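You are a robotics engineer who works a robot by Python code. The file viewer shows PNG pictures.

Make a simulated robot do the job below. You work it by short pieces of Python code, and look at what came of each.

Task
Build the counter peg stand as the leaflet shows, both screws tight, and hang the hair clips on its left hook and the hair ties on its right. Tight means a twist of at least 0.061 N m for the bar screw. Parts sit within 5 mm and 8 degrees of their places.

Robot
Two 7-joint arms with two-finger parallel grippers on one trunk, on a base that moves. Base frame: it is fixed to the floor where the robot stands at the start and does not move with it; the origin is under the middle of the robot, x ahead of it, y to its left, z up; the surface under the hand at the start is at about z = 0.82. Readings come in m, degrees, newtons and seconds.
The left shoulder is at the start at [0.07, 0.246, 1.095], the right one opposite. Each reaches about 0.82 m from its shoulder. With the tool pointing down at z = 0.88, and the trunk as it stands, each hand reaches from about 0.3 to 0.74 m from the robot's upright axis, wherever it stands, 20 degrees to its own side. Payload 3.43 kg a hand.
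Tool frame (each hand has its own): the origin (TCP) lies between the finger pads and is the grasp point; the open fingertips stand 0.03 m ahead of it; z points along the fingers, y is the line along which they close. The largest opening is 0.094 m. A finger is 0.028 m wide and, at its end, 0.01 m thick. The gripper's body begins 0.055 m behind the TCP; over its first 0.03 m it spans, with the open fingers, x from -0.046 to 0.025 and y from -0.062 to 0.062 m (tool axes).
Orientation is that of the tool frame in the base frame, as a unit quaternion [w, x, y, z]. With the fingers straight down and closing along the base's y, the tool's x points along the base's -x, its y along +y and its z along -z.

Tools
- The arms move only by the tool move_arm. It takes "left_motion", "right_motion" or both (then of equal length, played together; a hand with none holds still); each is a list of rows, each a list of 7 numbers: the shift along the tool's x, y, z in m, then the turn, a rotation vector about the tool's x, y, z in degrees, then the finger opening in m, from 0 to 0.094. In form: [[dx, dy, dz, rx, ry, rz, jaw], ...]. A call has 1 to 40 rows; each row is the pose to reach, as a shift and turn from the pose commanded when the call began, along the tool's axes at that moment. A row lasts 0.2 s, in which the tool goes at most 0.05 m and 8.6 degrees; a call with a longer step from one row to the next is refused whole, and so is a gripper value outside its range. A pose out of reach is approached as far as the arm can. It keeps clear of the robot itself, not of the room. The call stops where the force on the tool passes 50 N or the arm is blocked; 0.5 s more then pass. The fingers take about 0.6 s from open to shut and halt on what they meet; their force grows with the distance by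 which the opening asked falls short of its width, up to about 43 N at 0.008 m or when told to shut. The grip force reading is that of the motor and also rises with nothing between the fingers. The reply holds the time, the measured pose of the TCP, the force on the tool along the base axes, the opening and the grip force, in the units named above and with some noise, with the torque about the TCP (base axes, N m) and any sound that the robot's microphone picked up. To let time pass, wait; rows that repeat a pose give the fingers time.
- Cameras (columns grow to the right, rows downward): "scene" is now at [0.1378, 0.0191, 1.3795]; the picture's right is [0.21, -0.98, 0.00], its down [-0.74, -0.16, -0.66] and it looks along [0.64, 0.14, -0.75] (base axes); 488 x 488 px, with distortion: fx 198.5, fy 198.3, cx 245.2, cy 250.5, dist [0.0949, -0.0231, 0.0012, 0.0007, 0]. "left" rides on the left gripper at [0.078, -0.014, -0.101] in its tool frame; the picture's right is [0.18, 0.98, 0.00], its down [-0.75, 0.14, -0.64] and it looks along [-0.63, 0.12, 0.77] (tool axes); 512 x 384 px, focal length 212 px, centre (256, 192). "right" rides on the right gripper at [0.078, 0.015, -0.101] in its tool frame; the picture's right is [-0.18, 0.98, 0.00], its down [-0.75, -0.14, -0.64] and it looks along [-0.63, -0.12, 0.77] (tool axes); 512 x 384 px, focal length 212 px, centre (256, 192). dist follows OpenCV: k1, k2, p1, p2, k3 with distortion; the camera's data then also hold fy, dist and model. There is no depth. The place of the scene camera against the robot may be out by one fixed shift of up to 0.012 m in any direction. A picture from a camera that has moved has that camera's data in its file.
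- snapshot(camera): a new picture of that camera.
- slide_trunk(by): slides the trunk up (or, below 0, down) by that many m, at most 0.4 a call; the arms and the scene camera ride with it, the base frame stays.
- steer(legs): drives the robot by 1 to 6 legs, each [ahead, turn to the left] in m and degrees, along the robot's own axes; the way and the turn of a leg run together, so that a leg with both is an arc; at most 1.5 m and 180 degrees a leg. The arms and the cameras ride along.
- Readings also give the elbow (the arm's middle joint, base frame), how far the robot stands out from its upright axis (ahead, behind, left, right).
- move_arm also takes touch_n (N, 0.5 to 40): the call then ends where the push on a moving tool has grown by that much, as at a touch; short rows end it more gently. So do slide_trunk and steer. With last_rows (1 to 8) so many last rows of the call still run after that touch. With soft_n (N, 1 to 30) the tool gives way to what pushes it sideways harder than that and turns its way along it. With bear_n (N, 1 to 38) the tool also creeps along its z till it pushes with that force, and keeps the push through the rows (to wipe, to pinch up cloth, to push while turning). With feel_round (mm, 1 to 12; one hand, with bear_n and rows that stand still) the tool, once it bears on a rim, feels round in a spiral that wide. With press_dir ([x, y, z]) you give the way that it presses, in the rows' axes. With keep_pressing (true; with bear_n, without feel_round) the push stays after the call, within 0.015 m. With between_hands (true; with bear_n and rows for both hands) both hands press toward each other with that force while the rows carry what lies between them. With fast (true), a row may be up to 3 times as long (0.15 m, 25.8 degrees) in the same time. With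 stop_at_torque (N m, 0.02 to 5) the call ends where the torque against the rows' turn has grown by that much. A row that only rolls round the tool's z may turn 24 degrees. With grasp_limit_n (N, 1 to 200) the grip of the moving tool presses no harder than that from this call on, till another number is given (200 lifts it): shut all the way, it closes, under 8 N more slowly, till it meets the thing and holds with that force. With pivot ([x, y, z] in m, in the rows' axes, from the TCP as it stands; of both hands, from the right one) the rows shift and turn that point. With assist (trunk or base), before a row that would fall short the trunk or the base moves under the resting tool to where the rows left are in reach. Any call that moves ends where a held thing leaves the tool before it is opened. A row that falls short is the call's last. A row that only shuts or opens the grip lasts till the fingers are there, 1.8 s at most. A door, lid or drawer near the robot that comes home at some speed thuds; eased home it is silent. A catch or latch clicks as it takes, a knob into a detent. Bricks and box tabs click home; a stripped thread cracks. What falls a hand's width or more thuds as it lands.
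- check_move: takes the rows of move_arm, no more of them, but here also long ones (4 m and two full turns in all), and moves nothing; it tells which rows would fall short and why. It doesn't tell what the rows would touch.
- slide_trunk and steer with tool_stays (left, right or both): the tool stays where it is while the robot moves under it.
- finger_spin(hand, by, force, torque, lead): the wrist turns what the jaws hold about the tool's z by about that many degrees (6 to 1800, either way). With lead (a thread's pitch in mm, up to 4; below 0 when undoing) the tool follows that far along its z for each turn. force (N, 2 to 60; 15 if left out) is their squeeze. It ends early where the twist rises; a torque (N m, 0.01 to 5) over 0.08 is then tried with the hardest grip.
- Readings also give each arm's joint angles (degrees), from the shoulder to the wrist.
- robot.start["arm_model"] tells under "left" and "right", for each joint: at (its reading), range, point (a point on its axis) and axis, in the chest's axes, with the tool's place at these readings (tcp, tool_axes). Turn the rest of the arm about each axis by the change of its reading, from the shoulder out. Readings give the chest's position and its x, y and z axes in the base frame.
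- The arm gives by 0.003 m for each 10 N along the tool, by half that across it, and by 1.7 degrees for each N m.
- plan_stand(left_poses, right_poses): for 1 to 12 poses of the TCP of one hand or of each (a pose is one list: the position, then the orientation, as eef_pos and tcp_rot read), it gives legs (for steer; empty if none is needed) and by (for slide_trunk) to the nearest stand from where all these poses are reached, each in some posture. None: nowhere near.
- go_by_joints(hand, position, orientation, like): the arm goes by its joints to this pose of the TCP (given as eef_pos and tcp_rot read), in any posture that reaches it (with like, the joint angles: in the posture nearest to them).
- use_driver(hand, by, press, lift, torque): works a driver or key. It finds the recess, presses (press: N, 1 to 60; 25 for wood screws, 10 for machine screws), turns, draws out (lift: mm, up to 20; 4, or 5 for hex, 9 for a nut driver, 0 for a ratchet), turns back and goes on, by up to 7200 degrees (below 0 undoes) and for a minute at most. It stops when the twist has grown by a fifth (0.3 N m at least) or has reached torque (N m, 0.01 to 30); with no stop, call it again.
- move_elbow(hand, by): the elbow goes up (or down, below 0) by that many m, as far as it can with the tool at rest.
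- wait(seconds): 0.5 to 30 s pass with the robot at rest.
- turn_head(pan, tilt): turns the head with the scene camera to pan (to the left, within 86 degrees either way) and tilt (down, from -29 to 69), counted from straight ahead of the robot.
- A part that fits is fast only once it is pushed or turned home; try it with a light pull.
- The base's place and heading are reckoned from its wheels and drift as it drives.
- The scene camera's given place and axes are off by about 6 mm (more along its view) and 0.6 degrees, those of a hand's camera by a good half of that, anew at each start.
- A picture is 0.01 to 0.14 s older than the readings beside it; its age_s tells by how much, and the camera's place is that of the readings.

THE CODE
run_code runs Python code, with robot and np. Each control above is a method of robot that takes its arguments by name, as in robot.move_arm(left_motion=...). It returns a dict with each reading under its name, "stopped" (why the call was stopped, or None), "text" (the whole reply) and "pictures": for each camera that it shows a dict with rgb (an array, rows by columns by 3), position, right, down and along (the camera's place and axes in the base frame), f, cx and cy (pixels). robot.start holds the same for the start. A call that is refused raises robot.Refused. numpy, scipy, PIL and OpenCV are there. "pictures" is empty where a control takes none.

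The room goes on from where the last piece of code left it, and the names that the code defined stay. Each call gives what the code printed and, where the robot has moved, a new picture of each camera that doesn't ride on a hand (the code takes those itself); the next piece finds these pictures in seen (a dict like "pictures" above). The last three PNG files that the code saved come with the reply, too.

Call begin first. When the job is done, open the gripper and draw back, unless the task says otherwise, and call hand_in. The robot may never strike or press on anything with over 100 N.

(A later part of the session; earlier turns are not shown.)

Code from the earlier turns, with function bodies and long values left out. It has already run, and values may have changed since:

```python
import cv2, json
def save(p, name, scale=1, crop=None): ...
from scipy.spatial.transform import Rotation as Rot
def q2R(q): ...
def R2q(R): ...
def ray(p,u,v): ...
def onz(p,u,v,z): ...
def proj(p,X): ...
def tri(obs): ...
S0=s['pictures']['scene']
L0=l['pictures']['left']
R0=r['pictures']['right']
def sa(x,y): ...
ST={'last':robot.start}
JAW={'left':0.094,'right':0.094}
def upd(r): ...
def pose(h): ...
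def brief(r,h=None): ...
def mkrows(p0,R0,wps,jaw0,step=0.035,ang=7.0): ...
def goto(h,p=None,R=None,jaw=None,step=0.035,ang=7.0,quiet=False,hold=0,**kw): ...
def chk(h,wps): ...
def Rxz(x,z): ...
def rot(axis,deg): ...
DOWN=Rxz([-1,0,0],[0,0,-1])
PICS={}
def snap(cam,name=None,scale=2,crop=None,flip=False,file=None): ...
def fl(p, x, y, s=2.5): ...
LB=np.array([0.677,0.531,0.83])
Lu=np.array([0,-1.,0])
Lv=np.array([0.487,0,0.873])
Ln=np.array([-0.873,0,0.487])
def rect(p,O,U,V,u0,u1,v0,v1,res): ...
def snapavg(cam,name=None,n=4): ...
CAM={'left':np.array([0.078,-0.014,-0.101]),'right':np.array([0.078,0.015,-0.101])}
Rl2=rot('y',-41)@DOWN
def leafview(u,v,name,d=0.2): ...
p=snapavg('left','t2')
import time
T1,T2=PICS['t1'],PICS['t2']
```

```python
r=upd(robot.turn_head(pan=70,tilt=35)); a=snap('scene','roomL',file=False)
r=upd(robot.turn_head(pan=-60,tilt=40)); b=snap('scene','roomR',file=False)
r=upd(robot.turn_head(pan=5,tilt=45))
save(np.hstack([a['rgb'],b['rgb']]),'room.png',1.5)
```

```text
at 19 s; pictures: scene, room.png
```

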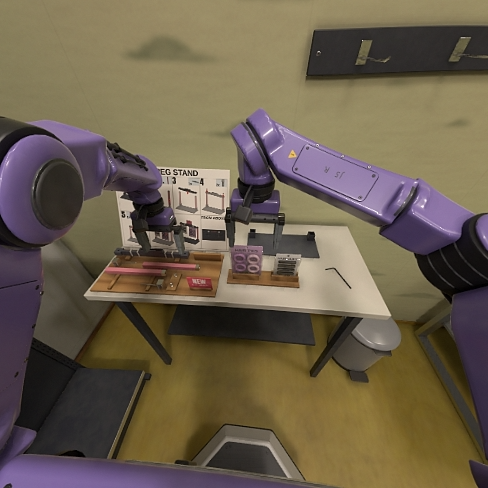

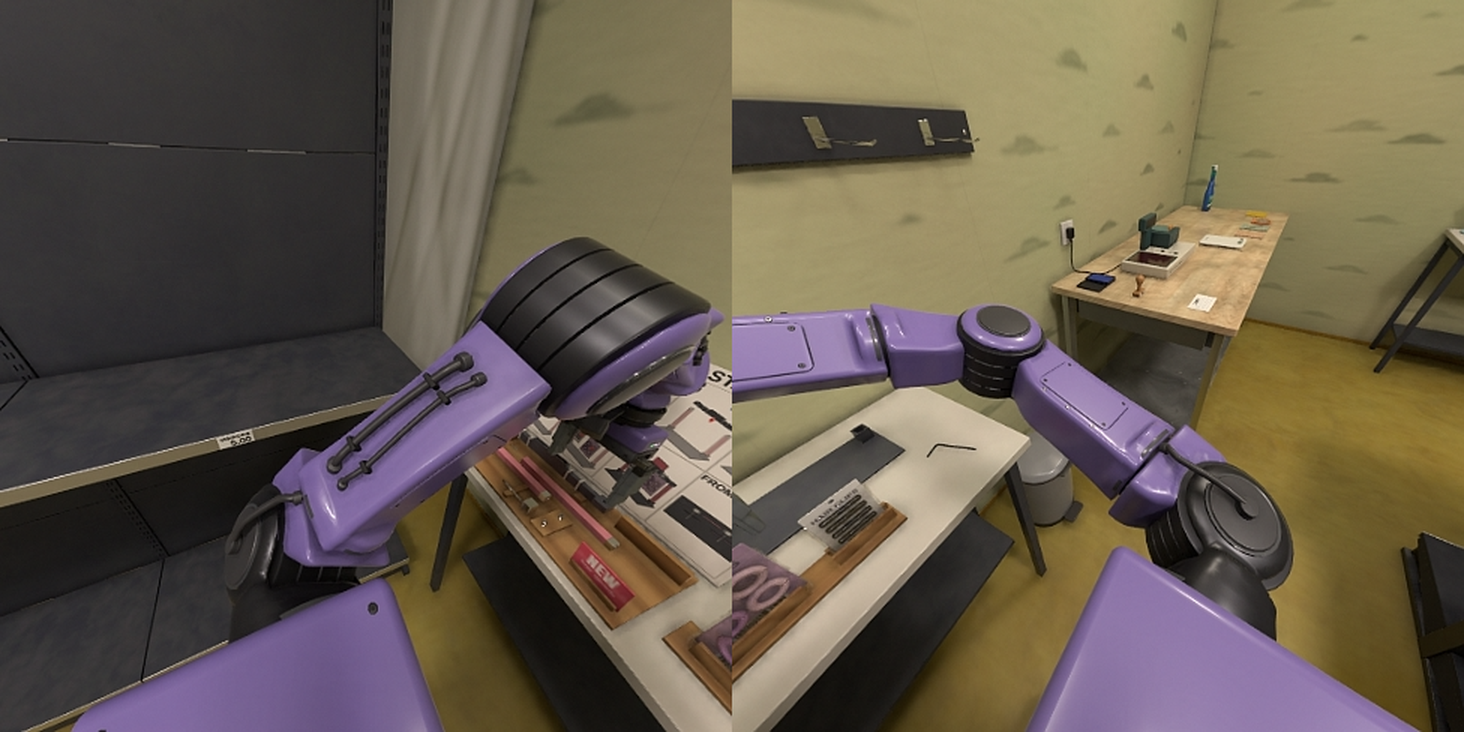

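```python
AM=robot.start['arm_model']
from scipy.optimize import least_squares
def fk(h,q,chest=None,full=False):
    m=AM[h]; R=np.eye(3); t=np.zeros(3); pts=[]
    for i in range(7):
        a=np.array(m['axis'][i]); a=a/np.linalg.norm(a); p=np.array(m['point'][i])
        pts.append(R@p+t)
        Ri=Rot.from_rotvec(a*np.radians(q[i]-m['at'][i])).as_matrix()
        t=t+R@(p-Ri@p); R=R@Ri
    P=R@np.array(m['tcp'])+t; RT=R@np.array(m['tool_axes']).T
    if chest is None: chest=(np.array(ST['last']['chest position']),np.array(ST['last']['chest axes']).T)
    c,C=chest
    if full: return c+C@P,C@RT,[c+C@x for x in pts]
    return c+C@P,C@RT
print(fk('left',ST['last']['left_joint angles']),pose('left'))
def ik(h,p,R,q0=None,chest=None,w=0.0005):
    m=AM[h]; lo,hi=np.array(m['range']).T
    if q0 is None: q0=ST['last'][h+'_joint angles']
    q0=np.clip(np.array(q0,float),lo+3.1,hi-3.1)
    def f(q):
        P,RT=fk(h,q,chest)
        return np.r_[(P-p)*100,Rot.from_matrix(R.T@RT).as_rotvec()*20,w*(q-q0)]
    s=least_squares(f,q0,bounds=(lo+3,hi-3),x_scale=30,max_nfev=80)
    return s.x,np.linalg.norm(s.fun[:6])
def lview(h,u,v,d,roll,yaw=0,pit=0):
    tgt=LB+u*Lu+v*Lv
    Rw=rot(Lv,yaw)@rot('y',pit)
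    n=Rw@Ln
    R=rot(n,roll)@Rw@Rl2
    return tgt+d*n-R@CAM[h],R
views=[(0.22,0.15,0.27,0,0,0),(0.22,0.15,0.27,50,0,0),(0.22,0.15,0.27,100,0,0),(0.22,0.15,0.27,150,0,15),(0.22,0.15,0.27,-50,0,0),(0.22,0.15,0.27,-100,0,0),(0.22,0.15,0.27,-150,0,15)]
for v in views:
    p,R=lview('left',*v); q,e=ik('left',p,R); print(v,p,R[:,2],q.round(),round(e,3))
```

```text
(array([0.5496, 0.2811, 0.9804]), array([[-0.9961,  0.    , -0.0881],
       [ 0.0006,  1.    , -0.0068],
       [ 0.0881, -0.0068, -0.9961]])) (array([0.5507, 0.2809, 0.9806]), array([[-0.9961,  0.0017, -0.0879],
       [ 0.0023,  1.    , -0.0059],
       [ 0.0879, -0.0061, -0.9961]]))
(0.22, 0.15, 0.27, 0, 0, 0) [0.6395 0.325  1.0674] [ 0.6561  0.     -0.7547] [156.   1. -12.  95.  34. -26. -25.] 0.0
(0.22, 0.15, 0.27, 50, 0, 0) [0.6274 0.3499 1.0458] [ 0.7151 -0.2601 -0.6488] [156.  16. -13.  98.  65. -30. -19.] 0.0
(0.22, 0.15, 0.27, 100, 0, 0) [0.6104 0.3471 1.0153] [ 0.8502 -0.3343 -0.4068] [152.  13. -19. 109. 122. -49. -16.] 0.0
(0.22, 0.15, 0.27, 150, 0, 15) [0.6151 0.3184 1.035 ] [ 0.8797 -0.1697 -0.4443] [155.  -0. -17. 114. 136. -40.  30.] 0.0
(0.22, 0.15, 0.27, -50, 0, 0) [0.6379 0.2901 1.0646] [ 0.7151  0.2601 -0.6488] [156. -16. -11. 101.   5. -11. -36.] 0.0
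(0.22, 0.15, 0.27, -100, 0, 0) [0.6238 0.2701 1.0394] [ 0.8502  0.3343 -0.4068] [ 151.   17.   16.  113. -115.  -53.   32.] 0.0
(0.22, 0.15, 0.27, -150, 0, 15) [0.6249 0.2793 1.0451] [ 0.8797  0.1697 -0.4443] [ 156.  -20.  -11.  114.  -13.   22. -130.] 0.0
at 19 s; pictures: none, as the robot has not moved
```

```python
CALV={'left':[PICS[k] for k in ('lf_a','lf_b','lf_c','lf_d','leaf1')],'right':[]}
def calview(h,v):
    p,R=lview(h,*v)
    r=goto(h,p,R,quiet=True,hold=2)
    pp,RR=pose(h); print(v,'err',np.round(pp-p,4),round(np.degrees(np.linalg.norm(Rot.from_matrix(R.T@RR).as_rotvec())),2),r[h+'_joint angles'],r['stopped'])
    CALV[h].append(snapavg(h,n=4))
for v in [(0.22,0.15,0.27,0,0,0),(0.22,0.15,0.27,50,0,0),(0.22,0.15,0.27,100,0,0),(0.22,0.15,0.27,150,0,15),(0.22,0.15,0.27,75,-20,15),(0.22,0.15,0.27,0,0,30),(0.22,0.15,0.27,-45,0,15),(0.22,0.15,0.27,-90,0,20)]:
    calview('left',v)
ims=[p['rgb'] for p in CALV['left'][5:]]
save(np.vstack([np.hstack(ims[0:3]),np.hstack(ims[3:6]),np.hstack(ims[6:8]+[ims[0]*0])]),'cal.png')
```

```text
(0.22, 0.15, 0.27, 0, 0, 0) err [-0.0006 -0.0009 -0.0005] 0.18 [155.4, -1.6, -13.5, 95.4, 41.0, -27.0, -29.3] None
(0.22, 0.15, 0.27, 50, 0, 0) err [-0.     -0.0002 -0.0005] 0.21 [157.0, 19.4, -10.4, 98.2, 55.9, -27.0, -14.1] None
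(0.22, 0.15, 0.27, 100, 0, 0) err [ 0.0012  0.0006 -0.0003] 0.19 [159.0, 59.8, 5.5, 108.8, 73.8, -0.9, -30.8] None
(0.22, 0.15, 0.27, 150, 0, 15) err [-0.0013 -0.0009  0.0009] 0.65 [138.6, 72.4, 40.0, 114.2, 43.1, 33.9, 24.1] None
(0.22, 0.15, 0.27, 75, -20, 15) err [0.0001 0.0002 0.0009] 0.57 [115.5, 56.2, 60.2, 57.2, 129.2, 76.6, -161.8] None
(0.22, 0.15, 0.27, 0, 0, 30) err [-0.0343  0.0532 -0.0415] 50.91 [100.9, 47.5, 93.3, 47.0, 88.4, 98.1, -172.3] None
(0.22, 0.15, 0.27, -45, 0, 15) err [ 0.0036  0.0829 -0.0248] 95.25 [101.2, 47.8, 92.9, 48.0, 88.0, 97.7, -172.3] None
(0.22, 0.15, 0.27, -90, 0, 20) err [ 0.0079  0.1051 -0.0162] 138.11 [102.5, 48.0, 89.3, 48.5, 90.7, 96.4, -172.6] None
at 34 s; pictures: scene, cal.png
```

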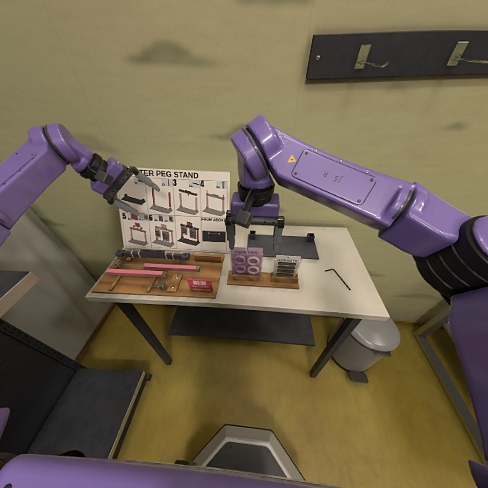

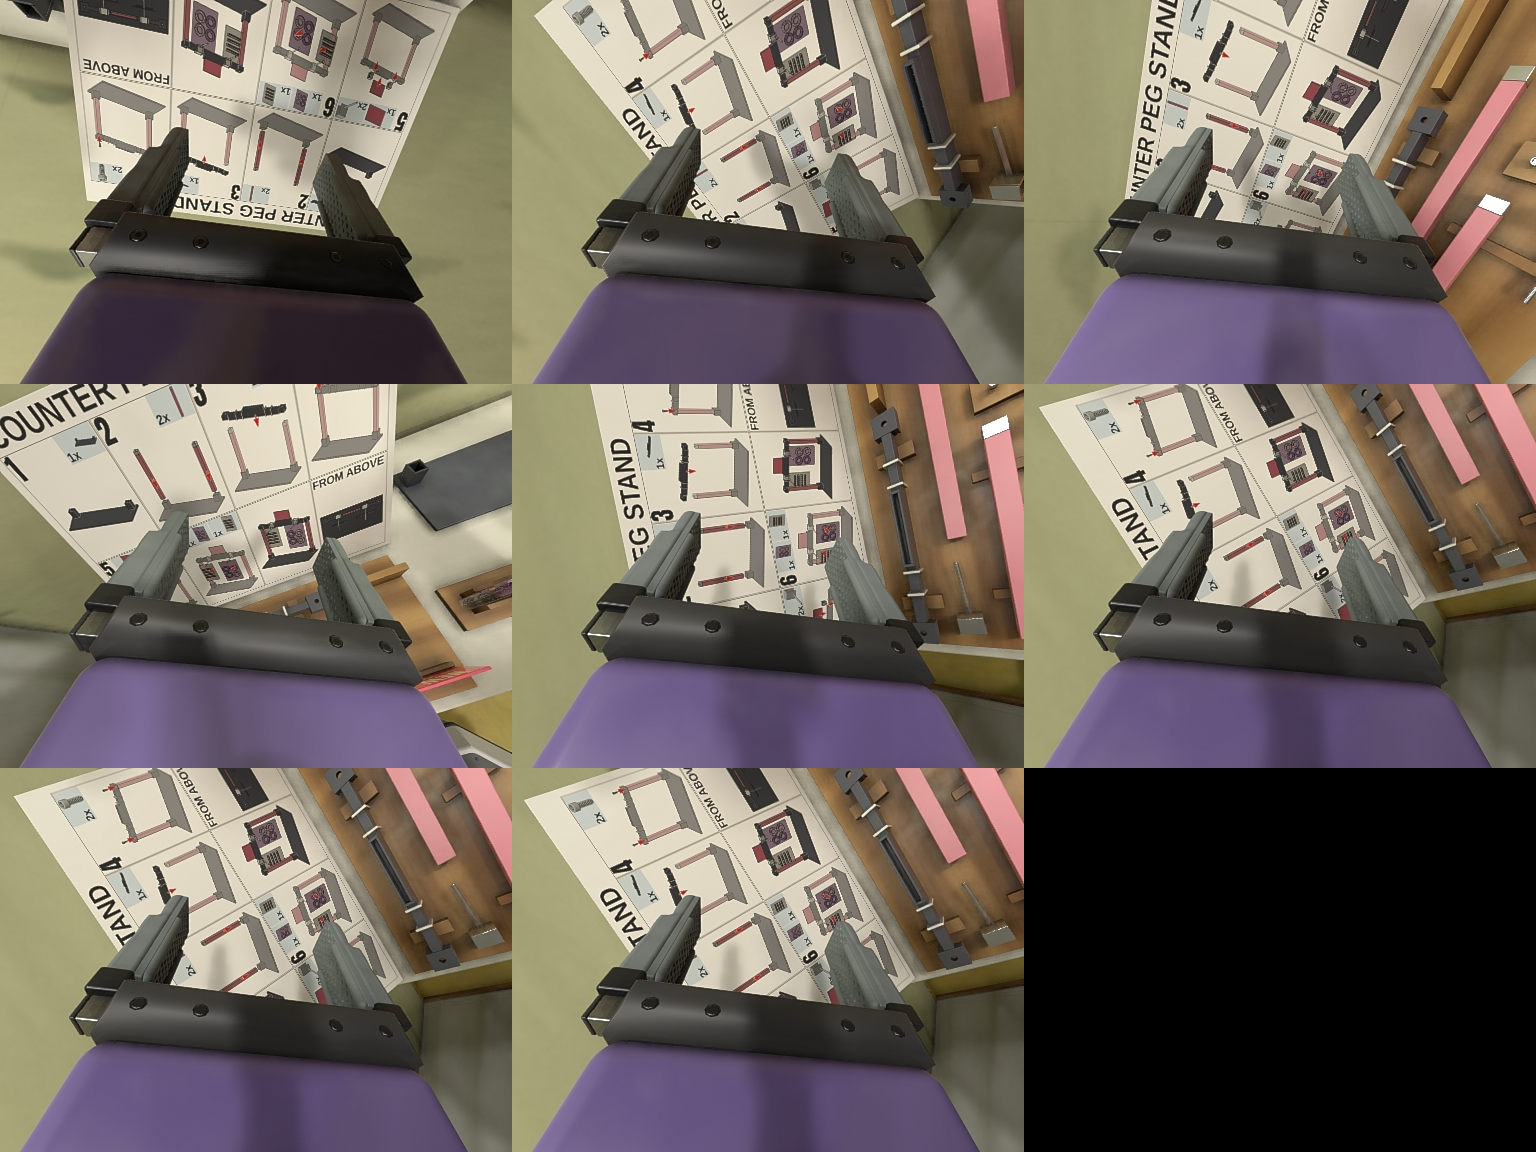

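```python
print(ST['last']['text'])
def gmask(h):
    poly=np.array([(100,0),(205,170),(210,215),(240,320),(280,375),(370,520),(430,590),(475,585),(510,505),(475,385),(845,430),(798,540),(798,650),(850,655),(930,595),(1040,470),(1075,425),(1115,335),(1060,265),(1250,0)],float)
    uv=np.stack([511.5-poly[:,0]/2.5,383.5-poly[:,1]/2.5],1)
    if h=='right': uv[:,0]=512-uv[:,0]
    m=np.full((384,512),255,np.uint8); cv2.fillPoly(m,[uv.round().astype(np.int32)],0)
    return cv2.erode(m,np.ones((7,7),np.uint8))
def corr(p,d):
    # d: rotvec(3) in camera axes, shift(3) in camera axes, focal scale
    C=np.stack([p['right'],p['down'],p['along']],1)
    U,_,Vt=np.linalg.svd(C); C=U@Vt
    C2=C@Rot.from_rotvec(d[:3]).as_matrix()
    q=dict(p); q['position']=p['position']+C@d[3:6]; q['right'],q['down'],q['along']=C2.T; q['f']=p['f']*(1+d[6])
    return q
def pproj(p,X):
    X=np.atleast_2d(X)-p['position']; a=X@p['along']
    return np.stack([X@p['right']/a*p['f']+p['cx'],X@p['down']/a*p['f']+p['cy']],1)
RES=0.0005
def leafrect(p,h,plane):
    O,U,V=plane
    g=dict(p); im=rect(g,O,U,V,0,0.41,0,0.29,RES)
    g['rgb']=gmask(h); m=rect(g,O,U,V,0,0.41,0,0.29,RES)>250
    return cv2.cvtColor(im,cv2.COLOR_RGB2GRAY).astype(np.float32),m
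def match_views(views,h,plane,d,search=14,half=22):
    O,U,V=plane
    cs=[corr(p,d) for p in views]
    rs=[leafrect(p,h,plane) for p in cs]
    rs=[(cv2.GaussianBlur(g,(0,0),1.6),m) for g,m in rs]
    H,W=rs[0][0].shape; tracks=[]
    for y in range(half+search+2,H-half-search-2,24):
      for x in range(half+search+2,W-half-search-2,24):
        ok=[i for i,(g,m) in enumerate(rs) if m[y-half-6:y+half+7,x-half-6:x+half+7].all()]
        if len(ok)<3: continue
        X=O+U*x*RES+V*(0.29-y*RES)
        ref=min(ok,key=lambda i:(X-cs[i]['position'])@cs[i]['along']/abs((X-cs[i]['position'])@Ln)*np.linalg.norm(X-cs[i]['position']))
        T=rs[ref][0][y-half:y+half+1,x-half:x+half+1]
        gx,gy=np.gradient(T); ev=np.linalg.eigvalsh([[np.mean(gx*gx),np.mean(gx*gy)],[np.mean(gx*gy),np.mean(gy*gy)]])
        if ev[0]<6: continue
        ob=[]
        for i in ok:
            S=rs[i][0][y-half-search:y+half+search+1,x-half-search:x+half+search+1]
            c=cv2.matchTemplate(S,T,cv2.TM_CCOEFF_NORMED); _,mx,_,(a,b)=cv2.minMaxLoc(c)
            if mx<0.88 or a in(0,2*search) or b in (0,2*search): continue
            dx=a-search+0.5*(c[b,a-1]-c[b,a+1])/(c[b,a-1]-2*c[b,a]+c[b,a+1]); dy=b-search+0.5*(c[b-1,a]-c[b+1,a])/(c[b-1,a]-2*c[b,a]+c[b+1,a])
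            ob.append((i,pproj(cs[i],X+U*dx*RES-V*dy*RES)[0]))
        if len(ob)>=3: tracks.append(ob)
    return tracks
def planeof(x):
    Rw=Rot.from_rotvec(x[0]*Lu+x[1]*Lv).as_matrix(); return LB+x[2]*Ln,Rw@Lu,Rw@Lv
def calib(views,tracks,x0=None,sp=0.0002,sr=0.0007,pp=True):
    n=len(views); vi=np.array([i for t in tracks for i,_ in t]); ti=np.array([k for k,t in enumerate(tracks) for _ in t]); uv=np.array([u for t in tracks for _,u in t]); cnt=np.bincount(ti)
    def f(x):
        O,U,V=planeof(x[9:12]); N=np.cross(U,V)
        cs=[corr(corr(p,np.r_[x[12+6*i:18+6*i],0]),x[:7]) for i,p in enumerate(views)]
        P=np.array([c['position'] for c in cs])[vi]; C=np.array([np.stack([c['right'],c['down'],c['along']],1) for c in cs])[vi]; F=cs[0]['f']
        cc=np.array([256+x[7],192+x[8]])
        dd=np.einsum('nij,nj->ni',C,np.c_[(uv-cc)/F,np.ones(len(uv))])
        X=P+dd*(((O-P)@N)/(dd@N))[:,None]
        Xm=np.stack([np.bincount(ti,X[:,k])/cnt for k in range(3)],1)[ti]
        c=np.einsum('nij,ni->nj',C,Xm-P); e=c[:,:2]/c[:,2:]*F+cc-uv
        pv=x[12:].reshape(-1,6)
        f.e=e
        return np.r_[e.ravel()/0.3,(pv[:,:3]/sr).ravel(),(pv[:,3:]/sp).ravel(),x[:3]/0.01,x[3:6]/0.004,x[6]/0.01,x[7:9]/(2 if pp else 0.01)]
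    if x0 is None: x0=np.zeros(12+6*n)
    s=least_squares(f,x0,loss='soft_l1',f_scale=2,x_scale='jac',max_nfev=30); f(s.x)
    sd=np.sqrt(np.diag(np.linalg.inv(s.jac.T@s.jac)))
    print('rms px',np.sqrt((f.e**2).mean()),'n',len(uv),'rot deg',np.degrees(s.x[:3]),'shift mm',s.x[3:6]*1e3,'f',s.x[6],'pp',s.x[7:9],'plane',s.x[9:12]); print('sd',np.degrees(sd[:3]),sd[3:6]*1e3,sd[6:9])
    return s.x
t0=time.time()
VL=CALV['left']
tr=match_views(VL,'left',(LB,Lu,Lv),np.zeros(7)); print(len(tr),np.bincount([i for t in tr for i,_ in t]))
xL=calib(VL,tr); print(time.time()-t0)
print(np.c_[np.degrees(xL[12:].reshape(-1,6)[:,:3]),xL[12:].reshape(-1,6)[:,3:]*1e3])
```

```text
time: 34.3
left_eef_pos: [0.6715, 0.377, 1.0662]
left_tcp_rot: [0.091, -0.29, 0.905, -0.298]
left_contact_force: [-0.6, 0.2, -0.4]
left_moment: [0.02, -0.01, 0.02]
left_width: 0.094
left_gripper_force: 0.2
left_joint angles: [102.5, 48.0, 89.3, 48.5, 90.7, 96.4, -172.6]
left_elbow: [0.2813, 0.4454, 1.1493]
left hand out of reach, approached as far as the arm can: row 1 (row 1: joint 7 at its end (1 is at the shoulder); short by 0.006 m and 6.0 degrees)
right_eef_pos: [0.4878, 0.0107, 1.0809]
right_tcp_rot: [0.0, 0.0, 1.0, 0.001]
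right_contact_force: [-0.4, 0.5, 0.2]
right_moment: [-0.05, 0.0, -0.01]
right_width: 0.0939
right_gripper_force: 0.0
right_joint angles: [105.2, 12.8, 98.4, 79.4, 55.2, 131.0, -158.3]
right_elbow: [0.3484, -0.2842, 1.1862]
left joints allow a turn about the tool's z of: [0.0, -340.0]
trunk travel left (down, up): [-0.68, 0.16]
robot x, y, heading: [0.0004, -0.0007, 0.4]
stands out: [0.72, 0.272, 0.524, 0.35]
chest position: [-0.0001, 0.0007, 1.1039]
chest axes: [[1.0, 0.0, 0.0], [0.0, 1.0, 0.0], [0.0, 0.0, 1.0]]
head pan, tilt: [5.1, 45.1]
317 [ 75  72  68  49 215 200 155 129 126  61  88 140  55]
rms px 0.5267642560972131 n 1433 rot deg [-0.0302  0.0041  0.0132] shift mm [-0.2883  0.2392 -1.7227] f -0.0014240332359985628 pp [-0.397  -0.7965] plane [-0.0121  0.0085 -0.0062]
sd [0.0588 0.0408 0.055 ] [0.2846 0.2996 0.674 ] [0.0017 0.1497 0.2196]
12.444359064102173
[[ 0.0607  0.068   0.0034  0.1393 -0.3249 -0.0235]
 [ 0.0722 -0.0779 -0.0446  0.0258 -0.2773  0.182 ]
 [-0.0199  0.0516 -0.0202  0.1116 -0.0112  0.8723]
 [-0.0552  0.0075  0.0031 -0.0374  0.247   0.2193]
 [ 0.0516  0.0013 -0.0093 -0.0578 -0.4774  0.3813]
 [ 0.0157  0.0089 -0.0246  0.0035  0.0265 -0.6022]
 [-0.0022  0.0159 -0.014   0.0484  0.1138 -0.7656]
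 [-0.1155  0.0104 -0.0163 -0.0921  0.3935  0.356 ]
 [-0.0329 -0.0027  0.0806  0.5407  0.6247 -0.6587]
 [ 0.0229 -0.0422  0.0025 -0.2955 -0.1088 -0.2258]
 [-0.0032 -0.0962  0.0414 -0.2906  0.0427 -0.2459]
 [-0.1283  0.0312  0.0305  0.1061  0.2577  0.2227]
 [ 0.0672 -0.0103 -0.01   -0.0863 -0.5244 -0.0066]]
at 34 s; pictures: none, as the robot has not moved
```

```python
def corr(p,d):
    C=np.stack([p['right'],p['down'],p['along']],1)
    U,_,Vt=np.linalg.svd(C); C=U@Vt
    C2=C@Rot.from_rotvec(d[:3]).as_matrix()
    q=dict(p); q['position']=p['position']+C@d[3:6]; q['right'],q['down'],q['along']=C2.T; q['f']=p['f']*(1+d[6])
    if len(d)>7: q['cx']=p['cx']+d[7]; q['cy']=p['cy']+d[8]
    return q
def calib(views,tracks,x0=None,sp=0.0003,sr=0.001,sf=0.01,show=None):
    n=len(views); vi=np.array([i for t in tracks for i,_ in t]); ti=np.array([k for k,t in enumerate(tracks) for _ in t]); uv=np.array([u for t in tracks for _,u in t]); cnt=np.bincount(ti)
    def f(x):
        O,U,V=planeof(x[9:12]); N=np.cross(U,V)
        cs=[corr(corr(p,np.r_[x[12+6*i:18+6*i],0]),x[:7]) for i,p in enumerate(views)]
        P=np.array([c['position'] for c in cs])[vi]; C=np.array([np.stack([c['right'],c['down'],c['along']],1) for c in cs])[vi]; F=cs[0]['f']
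        cc=np.array([256+x[7],192+x[8]])
        dd=np.einsum('nij,nj->ni',C,np.c_[(uv-cc)/F,np.ones(len(uv))])
        X=P+dd*(((O-P)@N)/(dd@N))[:,None]
        Xm=np.stack([np.bincount(ti,X[:,k])/cnt for k in range(3)],1)[ti]
        c=np.einsum('nij,ni->nj',C,Xm-P); e=c[:,:2]/c[:,2:]*F+cc-uv
        pv=x[12:].reshape(-1,6); f.e=e
        return np.r_[e.ravel()/0.2,(pv[:,:3]/sr).ravel(),(pv[:,3:]/sp).ravel(),x[:3]/0.01,x[3:6]/0.004,x[6]/sf,(x[7:9]+0.5)/0.3]
    if x0 is None: x0=np.zeros(12+6*n)
    s=least_squares(f,x0,loss='soft_l1',f_scale=2,x_scale='jac',max_nfev=30); f(s.x)
    sd=np.sqrt(np.diag(np.linalg.inv(s.jac.T@s.jac)))
    print('rms px',np.sqrt((f.e**2).mean()),'med',np.median(np.abs(f.e)),'n',len(uv),'rot deg',np.degrees(s.x[:3]),'shift mm',s.x[3:6]*1e3,'f',s.x[6],'pp',s.x[7:9],'plane',s.x[9:12]); print('sd',np.degrees(sd[:3]),sd[3:6]*1e3,sd[6:9])
    if show:
        im=np.full((500,1024,3),255,np.uint8)
        for (u,v),e,i in zip(uv,f.e,vi): cv2.line(im,(int(u*2),int(v*2)),(int(u*2+e[0]*20),int(v*2+e[1]*20)),(int(i*70%255),int(i*130%200),int(i*37%255)),1)
        save(im,show)
    return s.x
tr=match_views(VL,'left',planeof(xL[9:12]),xL[:9],search=7); print(len(tr),np.bincount([i for t in tr for i,_ in t]))
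xL=calib(VL,tr,xL,show='res.png')
print(np.c_[np.degrees(xL[12:].reshape(-1,6)[:,:3]),xL[12:].reshape(-1,6)[:,3:]*1e3])
xL2=calib(VL,tr,xL,sf=0.0002)
```

```text
352 [100 130 134 147 246 228 169 179 196 191 184 183 185]
rms px 0.059186264600606525 med 0.027501760925261465 n 2272 rot deg [-0.1161  0.0833 -0.0747] shift mm [-0.6702 -0.1434 -1.6511] f -0.00018182929216444164 pp [-0.4662 -0.5509] plane [-0.0148  0.0083 -0.0061]
sd [0.0401 0.0367 0.0547] [0.2623 0.286  0.6859] [0.0011 0.085  0.1261]
[[ 0.1193 -0.0003 -0.0208  0.3995 -0.3799 -0.0741]
 [-0.0062 -0.0095  0.0209 -0.0655 -0.3835  0.1011]
 [-0.0052  0.048  -0.0899 -0.1019 -0.1213  0.8373]
 [-0.1211  0.0348  0.0165 -0.0165  0.2727  0.7241]
 [ 0.1185 -0.0014 -0.0002 -0.1278 -0.4144  0.5438]
 [ 0.0338 -0.0202 -0.0396  0.1569  0.0532 -0.5707]
 [-0.0125  0.0067  0.0127  0.0949  0.0576 -0.8985]
 [-0.0576  0.0464 -0.0153 -0.1527  0.665   0.5818]
 [-0.0408 -0.0273  0.0839  0.8083  0.5765 -0.6014]
 [ 0.022  -0.0036 -0.0255 -0.3841 -0.1072 -0.2091]
 [-0.032  -0.0732  0.0567 -0.4942 -0.0389 -0.5636]
 [-0.0459  0.0234  0.0268  0.1415  0.7073  0.2925]
 [ 0.0557 -0.0272 -0.0267 -0.0404 -0.612  -0.1293]]
rms px 0.05918074923237171 med 0.027499829371549822 n 2272 rot deg [-0.1193  0.0846 -0.0746] shift mm [-0.6681 -0.1385 -1.7114] f -5.339748981511282e-06 pp [-0.4624 -0.5384] plane [-0.0148  0.0083 -0.0061]
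sd [0.0345 0.0356 0.0547] [0.2618 0.2841 0.5657] [0.0002 0.0815 0.0969]
at 34 s; pictures: res.png
```

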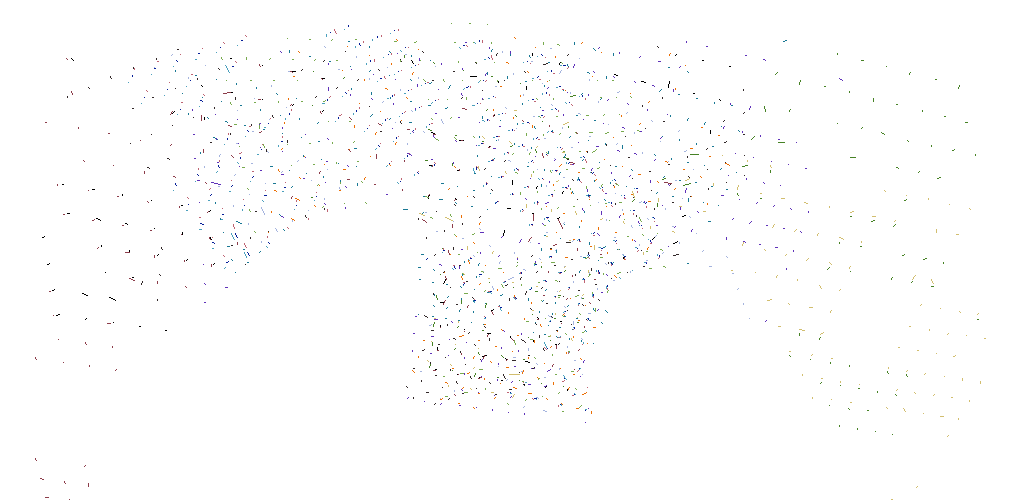

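```python
ps=[robot.snapshot(camera='left')['pictures']['left'] for i in range(4)]
for p in ps: print(p['position'],p['along'],np.abs(p['rgb'].astype(float)-ps[0]['rgb']).mean())
for i in range(5):
    r=upd(robot.wait(seconds=0.5)); p=robot.snapshot(camera='left')['pictures']['left']
    P,R=pose('left')
    print(r['time'],r['left_eef_pos'],r['left_tcp_rot'],p['position'],p['along'],R.T@(p['position']-P),(R.T@np.stack([p['right'],p['down'],p['along']],1)).T.ravel())
print(type(r['left_tcp_rot'][0]), fk('left',r['left_joint angles'])[0])
```

```text
[0.5819 0.3723 1.1582] [ 0.718   0.0706 -0.6924] 0.0
[0.5819 0.3723 1.1582] [ 0.718   0.0706 -0.6924] 3.4074842664930554
[0.5819 0.3723 1.1582] [ 0.718   0.0706 -0.6924] 11.809319390190971
[0.5819 0.3723 1.1582] [ 0.718   0.0706 -0.6924] 10.276121351453993
34.8 [0.6716, 0.3774, 1.0661] [0.091, -0.29, 0.905, -0.298] [0.582  0.3726 1.1582] [ 0.718   0.0707 -0.6923] [ 0.0766 -0.0155 -0.1021] [ 0.1838  0.9829 -0.     -0.7529  0.1407 -0.643  -0.6319  0.1183  0.7658]
35.3 [0.6717, 0.3774, 1.066] [0.091, -0.29, 0.905, -0.298] [0.5821 0.3726 1.1581] [ 0.718   0.0707 -0.6924] [ 0.0766 -0.0155 -0.1021] [ 0.1839  0.983  -0.0001 -0.7529  0.1407 -0.643  -0.6319  0.1183  0.7659]
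35.8 [0.6717, 0.3774, 1.066] [0.091, -0.29, 0.905, -0.298] [0.5821 0.3726 1.1581] [ 0.718   0.0707 -0.6924] [ 0.0766 -0.0155 -0.1021] [ 0.1839  0.9829 -0.0002 -0.753   0.1407 -0.6429 -0.6319  0.1183  0.7659]
36.4 [0.6717, 0.3774, 1.066] [0.091, -0.29, 0.905, -0.298] [0.5821 0.3726 1.1581] [ 0.718   0.0707 -0.6924] [ 0.0766 -0.0155 -0.1021] [ 0.1839  0.983  -0.0001 -0.7529  0.1408 -0.6429 -0.6319  0.1183  0.7659]
36.9 [0.6717, 0.3774, 1.066] [0.091, -0.29, 0.905, -0.298] [0.5821 0.3727 1.1581] [ 0.7179  0.0707 -0.6925] [ 0.0765 -0.0154 -0.1022] [ 0.1839  0.9829 -0.0002 -0.7529  0.1408 -0.6429 -0.6319  0.1184  0.7659]
<class 'float'> [0.6722 0.3775 1.0672]
at 37 s; pictures: scene
```

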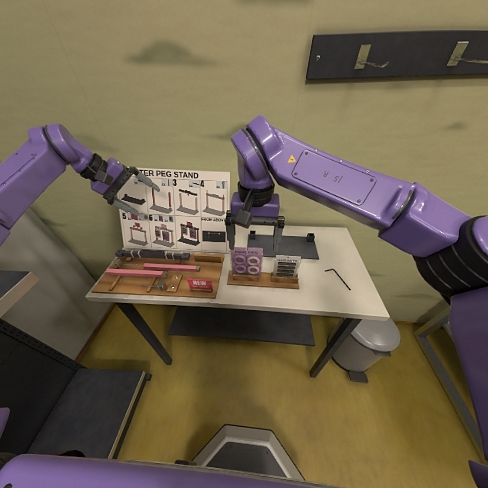

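```python
print([p['rgb'].mean() for p in ps])
for h,pic,st in (('left',L0,robot.start),('right',R0,robot.start),('left',p,r),('right',robot.snapshot(camera='right')['pictures']['right'],r)):
    P=np.array(st[h+'_eef_pos']);R=q2R(st[h+'_tcp_rot'])
    print(h,pic['position']-P-R@CAM[h], R.T@(pic['position']-P-R@CAM[h]), st[h+'_tcp_rot'])
print(repr(r['left_tcp_rot']),repr(p['position'].tolist()),repr(p['along'].tolist()))
```

```text
[np.float64(126.91065809461806), np.float64(123.52275254991319), np.float64(115.10137600368924), np.float64(116.63460456000433)]
left [-0.0013  0.001   0.0008] [ 0.0013  0.001  -0.0008] [0.0, 0.0, 1.0, 0.0]
right [ 0.0009 -0.0009 -0.    ] [-0.0009 -0.0009  0.    ] [0.0, 0.0, 1.0, 0.001]
left [0.0015 0.0005 0.0018] [-0.0015 -0.0014 -0.0012] [0.091, -0.29, 0.905, -0.298]
right [ 0.0007 -0.0011 -0.0002] [-0.0007 -0.0011  0.0002] [-0.001, 0.0, 1.0, 0.0]
[0.091, -0.29, 0.905, -0.298] [0.5821, 0.3727, 1.1581] [0.7179, 0.0707, -0.6925]
at 37 s; pictures: none, as the robot has not moved
```

```python
class Short(Exception): pass
def goto(h,p=None,R=None,jaw=None,step=0.035,ang=7.0,quiet=False,hold=0,check=True,via=(),**kw):
    p0,R0=pose(h)
    if p is None: p=p0
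    if R is None: R=R0
    if jaw is not None: JAW[h]=jaw
    rows=mkrows(p0,R0,[(a,b,JAW[h]) for a,b in via]+[(p,R,JAW[h])],JAW[h],step,ang)
    rows+= [rows[-1]]*hold
    assert len(rows)<=40, len(rows)
    if check:
        c=robot.check_move(**{h+'_motion':rows})
        if 'every row is in reach' not in c['text']: raise Short(c['text'])
    r=upd(robot.move_arm(**{h+'_motion':rows},**kw))
    if not quiet or r.get('stopped'): brief(r,h)
    if any('out of reach' in k for k in r): print(r['text']); raise Short('fell short')
    return r
def brief(r,h=None):
    for hh in ([h] if h else ['left','right']):
        R=q2R(r[hh+'_tcp_rot'])
        print(hh,'t',r['time'],'pos',np.array(r[hh+'_eef_pos']),'x',R[:,0].round(3),'z',R[:,2].round(3),'F',r[hh+'_contact_force'],'M',r[hh+'_moment'],'w',r[hh+'_width'],'g',r[hh+'_gripper_force'],'J',r[hh+'_joint angles'],'elb',r[hh+'_elbow'])
    if r.get('stopped'): print('STOPPED:',r['stopped'])
    for k in r:
        if k not in robot.start and 'joints allow' not in k: print('  ',k,':',r[k])
DCAM={'left':xL2[:9].copy(),'right':np.r_[np.zeros(7),-0.5,-0.5]}
def snapavg(cam,name=None,n=4,raw=False):
    ps=[robot.snapshot(camera=cam)['pictures'][cam] for i in range(n)]
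    p=dict(ps[-1]); p['rgb']=np.mean([q['rgb'].astype(float) for q in ps],0).round().astype(np.uint8)
    p['st']={k:v for k,v in ST['last'].items() if k not in('pictures','arm_model')}; p['cam']=cam
    if not raw and cam in DCAM: p0=p; p=corr(p,DCAM[cam]); p['raw']=p0
    if name: PICS[name]=p
    return p
P,R=pose('left')
goto('left',P+[-0.17,0,0.08],rot(R[:,2],-10)@R) if False else None
for a in (-15,15):
    print(a); chk('left',[(P+[-0.03,0,0.01],R@rot('z',a)),(P+[-0.17,0,0.08],R@rot('z',2*a))])
```

```text
-15
every row is in reach
15
left hand would fall short: row 1, 2, 3 (row 1: joint 7 at its end (1 is at the shoulder); short by 0.029 m and 15.0 degrees; another posture of the arm reaches the last pose; with assist the robot looks for a place from which the rows are in reach)
at 37 s; pictures: scene
```

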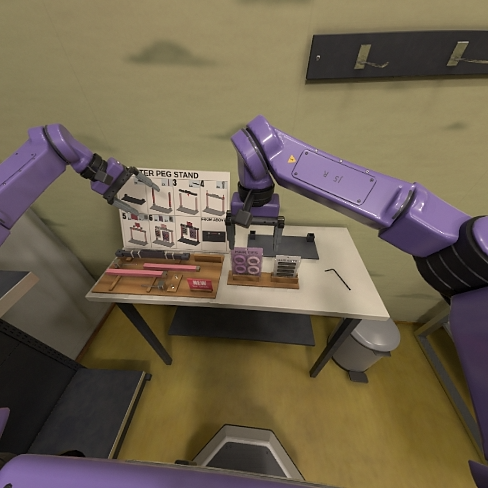

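```python
P,R=pose('left')
goto('left',P+[-0.15,0,0.08],R@rot('z',-30),via=[(P+[-0.03,0,0.01],R@rot('z',-15))])
def gj(h,p,R,like=None):
    r=upd(robot.go_by_joints(hand=h,position=[float(a) for a in p],orientation=R2q(R),**({'like':[float(a) for a in like]} if like is not None else {}))); brief(r,h); return r
q,e=ik('left',np.array([0.52,0.36,1.13]),DOWN,[160,-8,-30,90,40,-90,-5]); print(q,e)
# preview of a straight joint path
q0=np.array(ST['last']['left_joint angles'])
for t in np.linspace(0,1,7):
    P_,R_,pts=fk('left',q0+(q-q0)*t,full=True); print(P_,R_[:,2],'elb',pts[3])
```

```text
left t 39.0 pos [0.5235 0.3766 1.1461] x [-0.469 -0.831  0.3  ] z [ 0.339 -0.483 -0.807] F [0.1, 0.3, 0.4] M [-0.02, 0.01, 0.02] w 0.094 g 0.1 J [115.9, 75.2, 91.0, 89.0, 85.7, 105.1, -127.6] elb [0.1632, 0.5203, 1.1495]
[155.4751  -6.8722 -26.3107  81.6899  45.1234 -94.597    3.2485] 2.5257141731871183e-05
[0.5228 0.3765 1.146 ] [ 0.3391 -0.4847 -0.8063] elb [0.1622 0.5195 1.149 ]
[0.638  0.3388 1.1088] [ 0.617  -0.1915 -0.7633] elb [0.2125 0.4882 1.1832]
[0.7113 0.2846 1.1069] [ 0.8411 -0.121  -0.5272] elb [0.2459 0.4461 1.2229]
[0.7304 0.2202 1.1055] [ 0.8756 -0.3247 -0.3576] elb [0.2617 0.3966 1.264 ]
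[0.6967 0.193  1.0804] [ 0.6831 -0.543  -0.4884] elb [0.2604 0.3423 1.3024]
[0.6254 0.2482 1.0657] [ 0.3612 -0.4393 -0.8225] elb [0.2437 0.2849 1.3343]
[0.52 0.36 1.13] [ 0.  0. -1.] elb [0.2143 0.2255 1.3557]
at 39 s; pictures: scene
```

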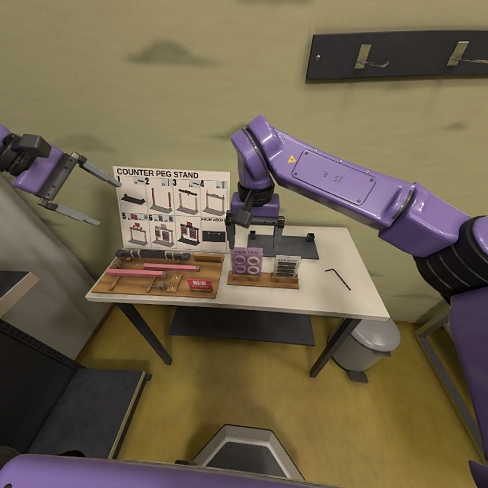

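```python
r=upd(robot.slide_trunk(by=0.13)); print(r['chest position'],r['trunk travel left (down, up)'])
goto('right',[0.48,-0.25,1.24],DOWN)
gj('left',[0.52,0.36,1.26],DOWN,like=q)
```

```text
[0.0009, 0.0003, 1.2287] [-0.81, 0.03]
Traceback (most recent call last):
  File "code19", line 3, in <module>
    goto('right',[0.48,-0.25,1.24],DOWN)
    ~~~~^^^^^^^^^^^^^^^^^^^^^^^^^^^^^^^^
  File "code17", line 13, in goto
    if 'every row is in reach' not in c['text']: raise Short(c['text'])
                                                 ^^^^^^^^^^^^^^^^^^^^^^
Short: right hand would fall short: row 7, 8 (row 7: joint 7 at its end (1 is at the shoulder); short by 0.004 m and 0.0 degrees; another posture of the arm reaches the last pose; with assist the robot looks for a place from which the rows are in reach)
at 41 s; pictures: scene
```

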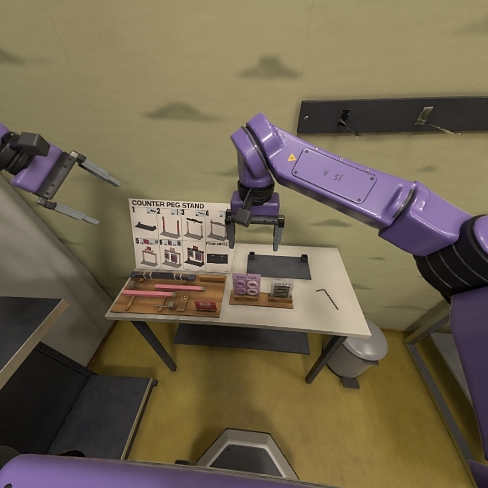

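```python
tgt=np.array([0.52,-0.36,1.26])
rng=np.random.default_rng(0); lo,hi=np.array(AM['right']['range']).T
for g in ([155,-7,-26,82,45,-95,3],[155,-7,26,82,-45,95,-3],[155,-7,26,82,-45,-95,-3],[155,-7,26,82,135,95,-3]):
    qr,e=ik('right',tgt,DOWN,g); print(g,qr.round(),round(e,3),fk('right',qr,full=True)[2][3])
```

```text
[155, -7, -26, 82, 45, -95, 3] [156.  -7. -26.  81.  45. -96.   4.] 0.0 [ 0.214  -0.2254  1.4813]
[155, -7, 26, 82, -45, 95, -3] [161.  15.  -3.  81.  15. -95.  24.] 0.0 [ 0.1879 -0.3238  1.4837]
[155, -7, 26, 82, -45, -95, -3] [161.  25.   8.  81.   4. -99.  34.] 0.0 [ 0.1848 -0.3654  1.4686]
[155, -7, 26, 82, 135, 95, -3] [ 160.   49.   32.   98.   90.   97. -169.] 6.996 [ 0.1625 -0.456   1.4083]
at 41 s; pictures: none, as the robot has not moved
```

```python
QA=[156,-7,-26,82,45,-95,3]
def preview(h,q,n=7):
    q0=np.array(ST['last'][h+'_joint angles'])
    for t in np.linspace(0,1,n):
        P_,R_,pts=fk(h,q0+(np.array(q)-q0)*t,full=True); print('  ',P_,R_[:,2].round(2),'elb',pts[3])
preview('right',QA)
gj('right',[0.50,-0.36,1.26],DOWN,like=QA)
gj('left',[0.52,0.36,1.26],DOWN,like=QA)
```

```text
[0.4902 0.0101 1.2092] [ 0.  0. -1.] elb [ 0.3478 -0.2811  1.3106]
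   [0.6006 0.0198 1.1775] [ 0.55 -0.06 -0.83] elb [ 0.3386 -0.2649  1.3411]
   [0.6763 0.0268 1.181 ] [ 0.84  0.1  -0.54] elb [ 0.3247 -0.2523  1.3708]
   [0.7046 0.0113 1.178 ] [ 0.82  0.35 -0.45] elb [ 0.3059 -0.243   1.4002]
   [ 0.6921 -0.0624  1.166 ] [ 0.63  0.45 -0.63] elb [ 0.2815 -0.236   1.4293]
   [ 0.6356 -0.2001  1.1819] [ 0.36  0.29 -0.89] elb [ 0.2505 -0.23    1.4571]
   [ 0.5182 -0.3569  1.2572] [-0. -0. -1.] elb [ 0.2125 -0.2236  1.482 ]
right t 46.2 pos [ 0.4999 -0.3584  1.2606] x [-1.     0.002 -0.   ] z [-0.    -0.004 -1.   ] F [0.2, -1.0, 0.3] M [0.03, 0.02, 0.01] w 0.0939 g 0.0 J [158.3, -9.9, -28.7, 86.6, 47.1, -94.2, 0.3] elb [0.2006, -0.2087, 1.4889]
left t 52.0 pos [0.5201 0.361  1.2593] x [-1.    -0.004  0.   ] z [ 0.    -0.004 -1.   ] F [0.3, 0.3, 0.9] M [0.01, 0.01, 0.0] w 0.094 g 0.1 J [156.5, -4.5, -23.9, 80.9, 42.2, -94.9, 5.6] elb [0.2104, 0.2349, 1.4832]
at 52 s; pictures: scene
```

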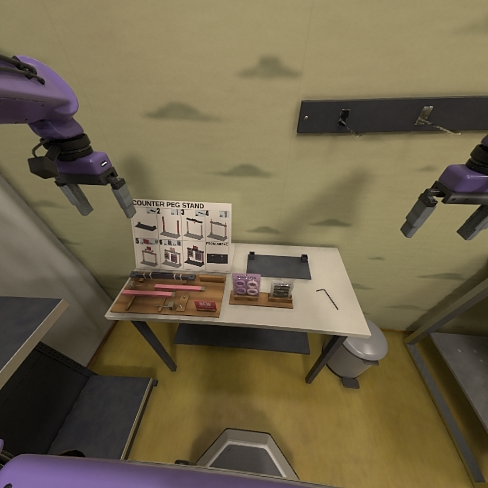

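```python
A=snapavg('scene','sc_hi0')
r=upd(robot.steer(legs=[[0.18,0]])); print(r['robot x, y, heading'],r['stopped'],r['stands out'],r['chest position'])
B=snapavg('scene','sc_hi1')
save(np.hstack([A['rgb'][60:160,280:488],B['rgb'][60:160,280:488]]),'hk.png',3.5)
```

```text
[0.174, 0.0003, 0.2] None [0.569, 0.272, 0.423, 0.422] [0.1784, 0.0004, 1.2299]
at 54 s; pictures: scene, hk.png
```

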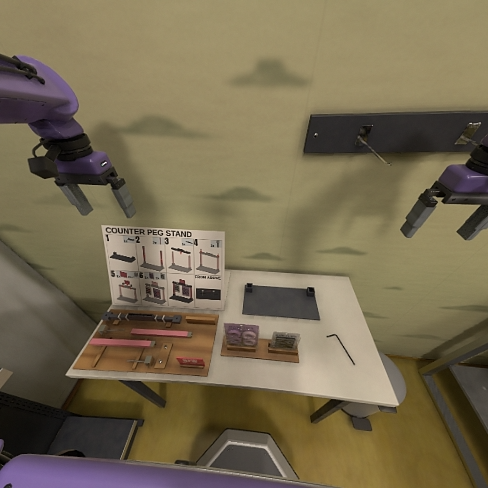

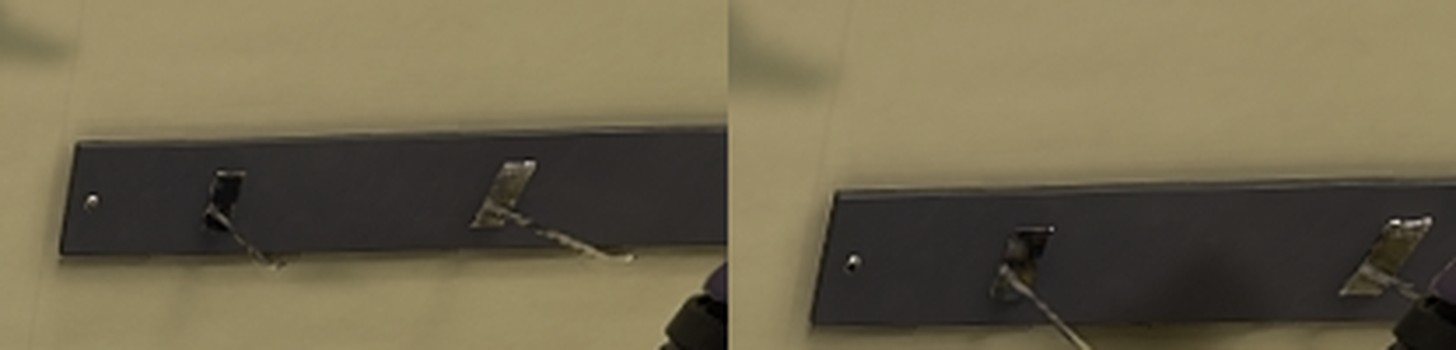

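```python
print('wall hook tip',tri([(A,360.9,135.4),(B,390,164)]),'rail',tri([(A,306.3,117.4),(B,315.7,134.6)]))
goto('left',[0.58,0.58,1.28],DOWN)
RV=[(0.30,0.15,0.26,0,25,25),(0.30,0.15,0.26,-45,25,25),(0.30,0.15,0.26,-90,25,25),(0.30,0.15,0.26,-90,25,-5),(0.30,0.15,0.26,-45,35,-5),(0.30,0.15,0.23,0,0,0),(0.30,0.15,0.26,0,-15,25),(0.30,0.15,0.26,45,0,30),(0.30,0.15,0.26,90,10,35),(0.30,0.15,0.26,0,0,45)]
q=ST['last']['right_joint angles']
for v in RV:
    for sgn in (1,-1):
        vv=list(v); vv[4]*=sgn
        p,R=lview('right',*vv); qq,e=ik('right',p,R,q); print(vv,p,R[:,2],qq.round(),round(e,3))
```

```text
wall hook tip (array([ 0.7436, -0.2316,  1.3542]), [0.0, 0.0]) rail (array([ 0.9024, -0.1159,  1.3598]), [0.0012, 0.0012])
left t 56.2 pos [0.5769 0.5802 1.2798] x [-1.    -0.002 -0.   ] z [ 0.  0. -1.] F [-0.2, 0.5, 0.2] M [0.02, 0.02, -0.01] w 0.094 g 0.0 J [159.9, 10.9, -49.4, 76.6, 38.8, -98.9, -20.5] elb [0.3617, 0.3216, 1.4868]
[0.3, 0.15, 0.26, 0, 25, 25] [0.7151 0.1714 1.088 ] [ 0.2176  0.2996 -0.9289] [127. -20.  43.  64. -10. -52.  45.] 0.0
[0.3, 0.15, 0.26, 0, -25, 25] [0.704  0.2634 1.0942] [ 0.2176 -0.2996 -0.9289] [  96.  -20.   90.   56.  -70. -105.  126.] 9.567
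[0.3, 0.15, 0.26, -45, 25, 25] [0.7066 0.1464 1.0699] [ 0.2062  0.535  -0.8193] [137. -20.  30.  81.  38. -30.  37.] 0.0
[0.3, 0.15, 0.26, -45, -25, 25] [0.6784 0.2463 1.0856] [ 0.3834 -0.0998 -0.9182] [ 96. -20.  89.  60. -77. -99. 169.] 4.508
[0.3, 0.15, 0.26, -90, 25, 25] [0.682  0.1399 1.0503] [ 0.3558  0.6679 -0.6537] [140. -20.  29.  98. 115. -21.  -1.] 0.0
[0.3, 0.15, 0.26, -90, -25, 25] [0.6532 0.2513 1.0664] [ 0.6064 -0.0526 -0.7934] [ 87. -20.  90.  70.  17. 105. -22.] 3.351
[0.3, 0.15, 0.26, -90, 25, -5] [0.6432 0.1379 0.9896] [ 0.6563  0.7037 -0.2722] [  63.   23.   79.  106.  161.  -45. -141.] 2.567
[0.3, 0.15, 0.26, -90, -25, -5] [0.6144 0.2533 1.0057] [ 0.9069 -0.0883 -0.412 ] [ 53. -20.  90.  78. -51. 117. -43.] 3.927
[0.3, 0.15, 0.26, -45, 35, -5] [0.6719 0.1197 1.0102] [ 0.4885  0.7461 -0.4525] [132. -20.  26. 106. 161. -46. -92.] 0.045
[0.3, 0.15, 0.26, -45, -35, -5] [0.6336 0.2796 1.0315] [ 0.729  -0.3528 -0.5866] [ 72. -20.  90.  76. -20. 121. -80.] 9.563
[0.3, 0.15, 0.23, 0, 0, 0] [0.6744 0.216  1.0479] [ 0.6561  0.     -0.7547] [  83.  -20.   90.   68. -104. -106.  122.] 0.2
[0.3, 0.15, 0.23, 0, 0, 0] [0.6744 0.216  1.0479] [ 0.6561  0.     -0.7547] [  83.  -20.   90.   68. -104. -106.  122.] 0.2
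[0.3, 0.15, 0.26, 0, -15, 25] [0.7005 0.2447 1.0961] [ 0.2545 -0.1835 -0.9495] [  97.  -20.   90.   55.  -70. -103.  118.] 6.515
[0.3, 0.15, 0.26, 0, 15, 25] [0.7073 0.1883 1.0923] [ 0.2545  0.1835 -0.9495] [119. -20.  56.  57. -32. -68.  71.] 0.0
[0.3, 0.15, 0.26, 45, 0, 30] [0.7119 0.248  1.0994] [ 0.2762 -0.24   -0.9306] [  97.  -20.   90.   55.  -72. -104.   64.] 7.657
[0.3, 0.15, 0.26, 45, 0, 30] [0.7119 0.248  1.0994] [ 0.2762 -0.24   -0.9306] [  97.  -20.   90.   55.  -72. -104.   64.] 7.657
[0.3, 0.15, 0.26, 90, 10, 35] [0.6987 0.2513 1.0946] [ 0.4513 -0.2005 -0.8695] [  95.  -20.   90.   60.  -83. -103.   17.] 6.304
[0.3, 0.15, 0.26, 90, -10, 35] [0.7105 0.2877 1.088 ] [ 0.3483 -0.4681 -0.8121] [  94.  -20.   90.   60.  -82. -108.   30.] 13.104
[0.3, 0.15, 0.26, 0, 0, 45] [0.7498 0.216  1.1048] [-0.0698  0.     -0.9976] [  97.  -20.   90.   37.  -51. -100.   89.] 6.432
[0.3, 0.15, 0.26, 0, 0, 45] [0.7498 0.216  1.1048] [-0.0698  0.     -0.9976] [  97.  -20.   90.   37.  -51. -100.   89.] 6.432
at 56 s; pictures: scene
```

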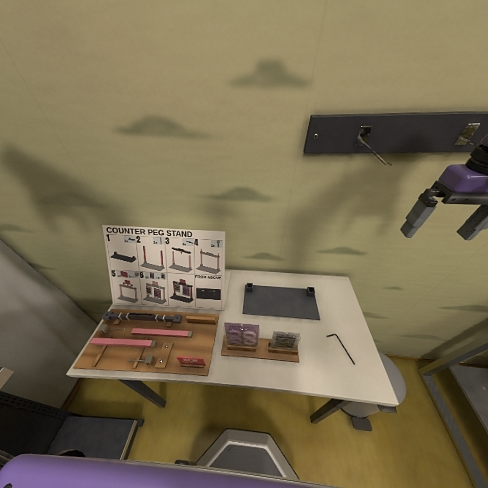

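```python
goto('right',[0.62,-0.36,1.05],DOWN,via=[(np.array([0.60,-0.36,1.26]),DOWN)])
p=snapavg('right','k1'); save(p['rgb'][::-1,::-1],'k1.png',2.5)
goto('right',[0.68,-0.16,1.02],DOWN)
p=snapavg('right','b1'); save(p['rgb'][::-1,::-1],'b1.png',2.5)
```

```text
right t 58.8 pos [ 0.6204 -0.3577  1.0499] x [-1.     0.     0.004] z [-0.004 -0.004 -1.   ] F [-1.0, -0.1, -0.2] M [-0.03, 0.0, 0.04] w 0.0939 g 0.1 J [147.9, -11.9, -26.0, 114.2, 47.0, -52.6, -28.1] elb [0.4193, -0.1975, 1.4567]
right t 60.7 pos [ 0.6802 -0.1621  1.0206] x [-1.     0.002 -0.004] z [ 0.004  0.002 -1.   ] F [0.7, -0.6, -0.1] M [-0.03, -0.01, -0.02] w 0.0939 g 0.0 J [144.2, -12.8, 4.7, 101.6, 24.1, -48.4, 15.5] elb [0.4345, -0.1807, 1.4388]
at 61 s; pictures: scene, k1.png, b1.png
```

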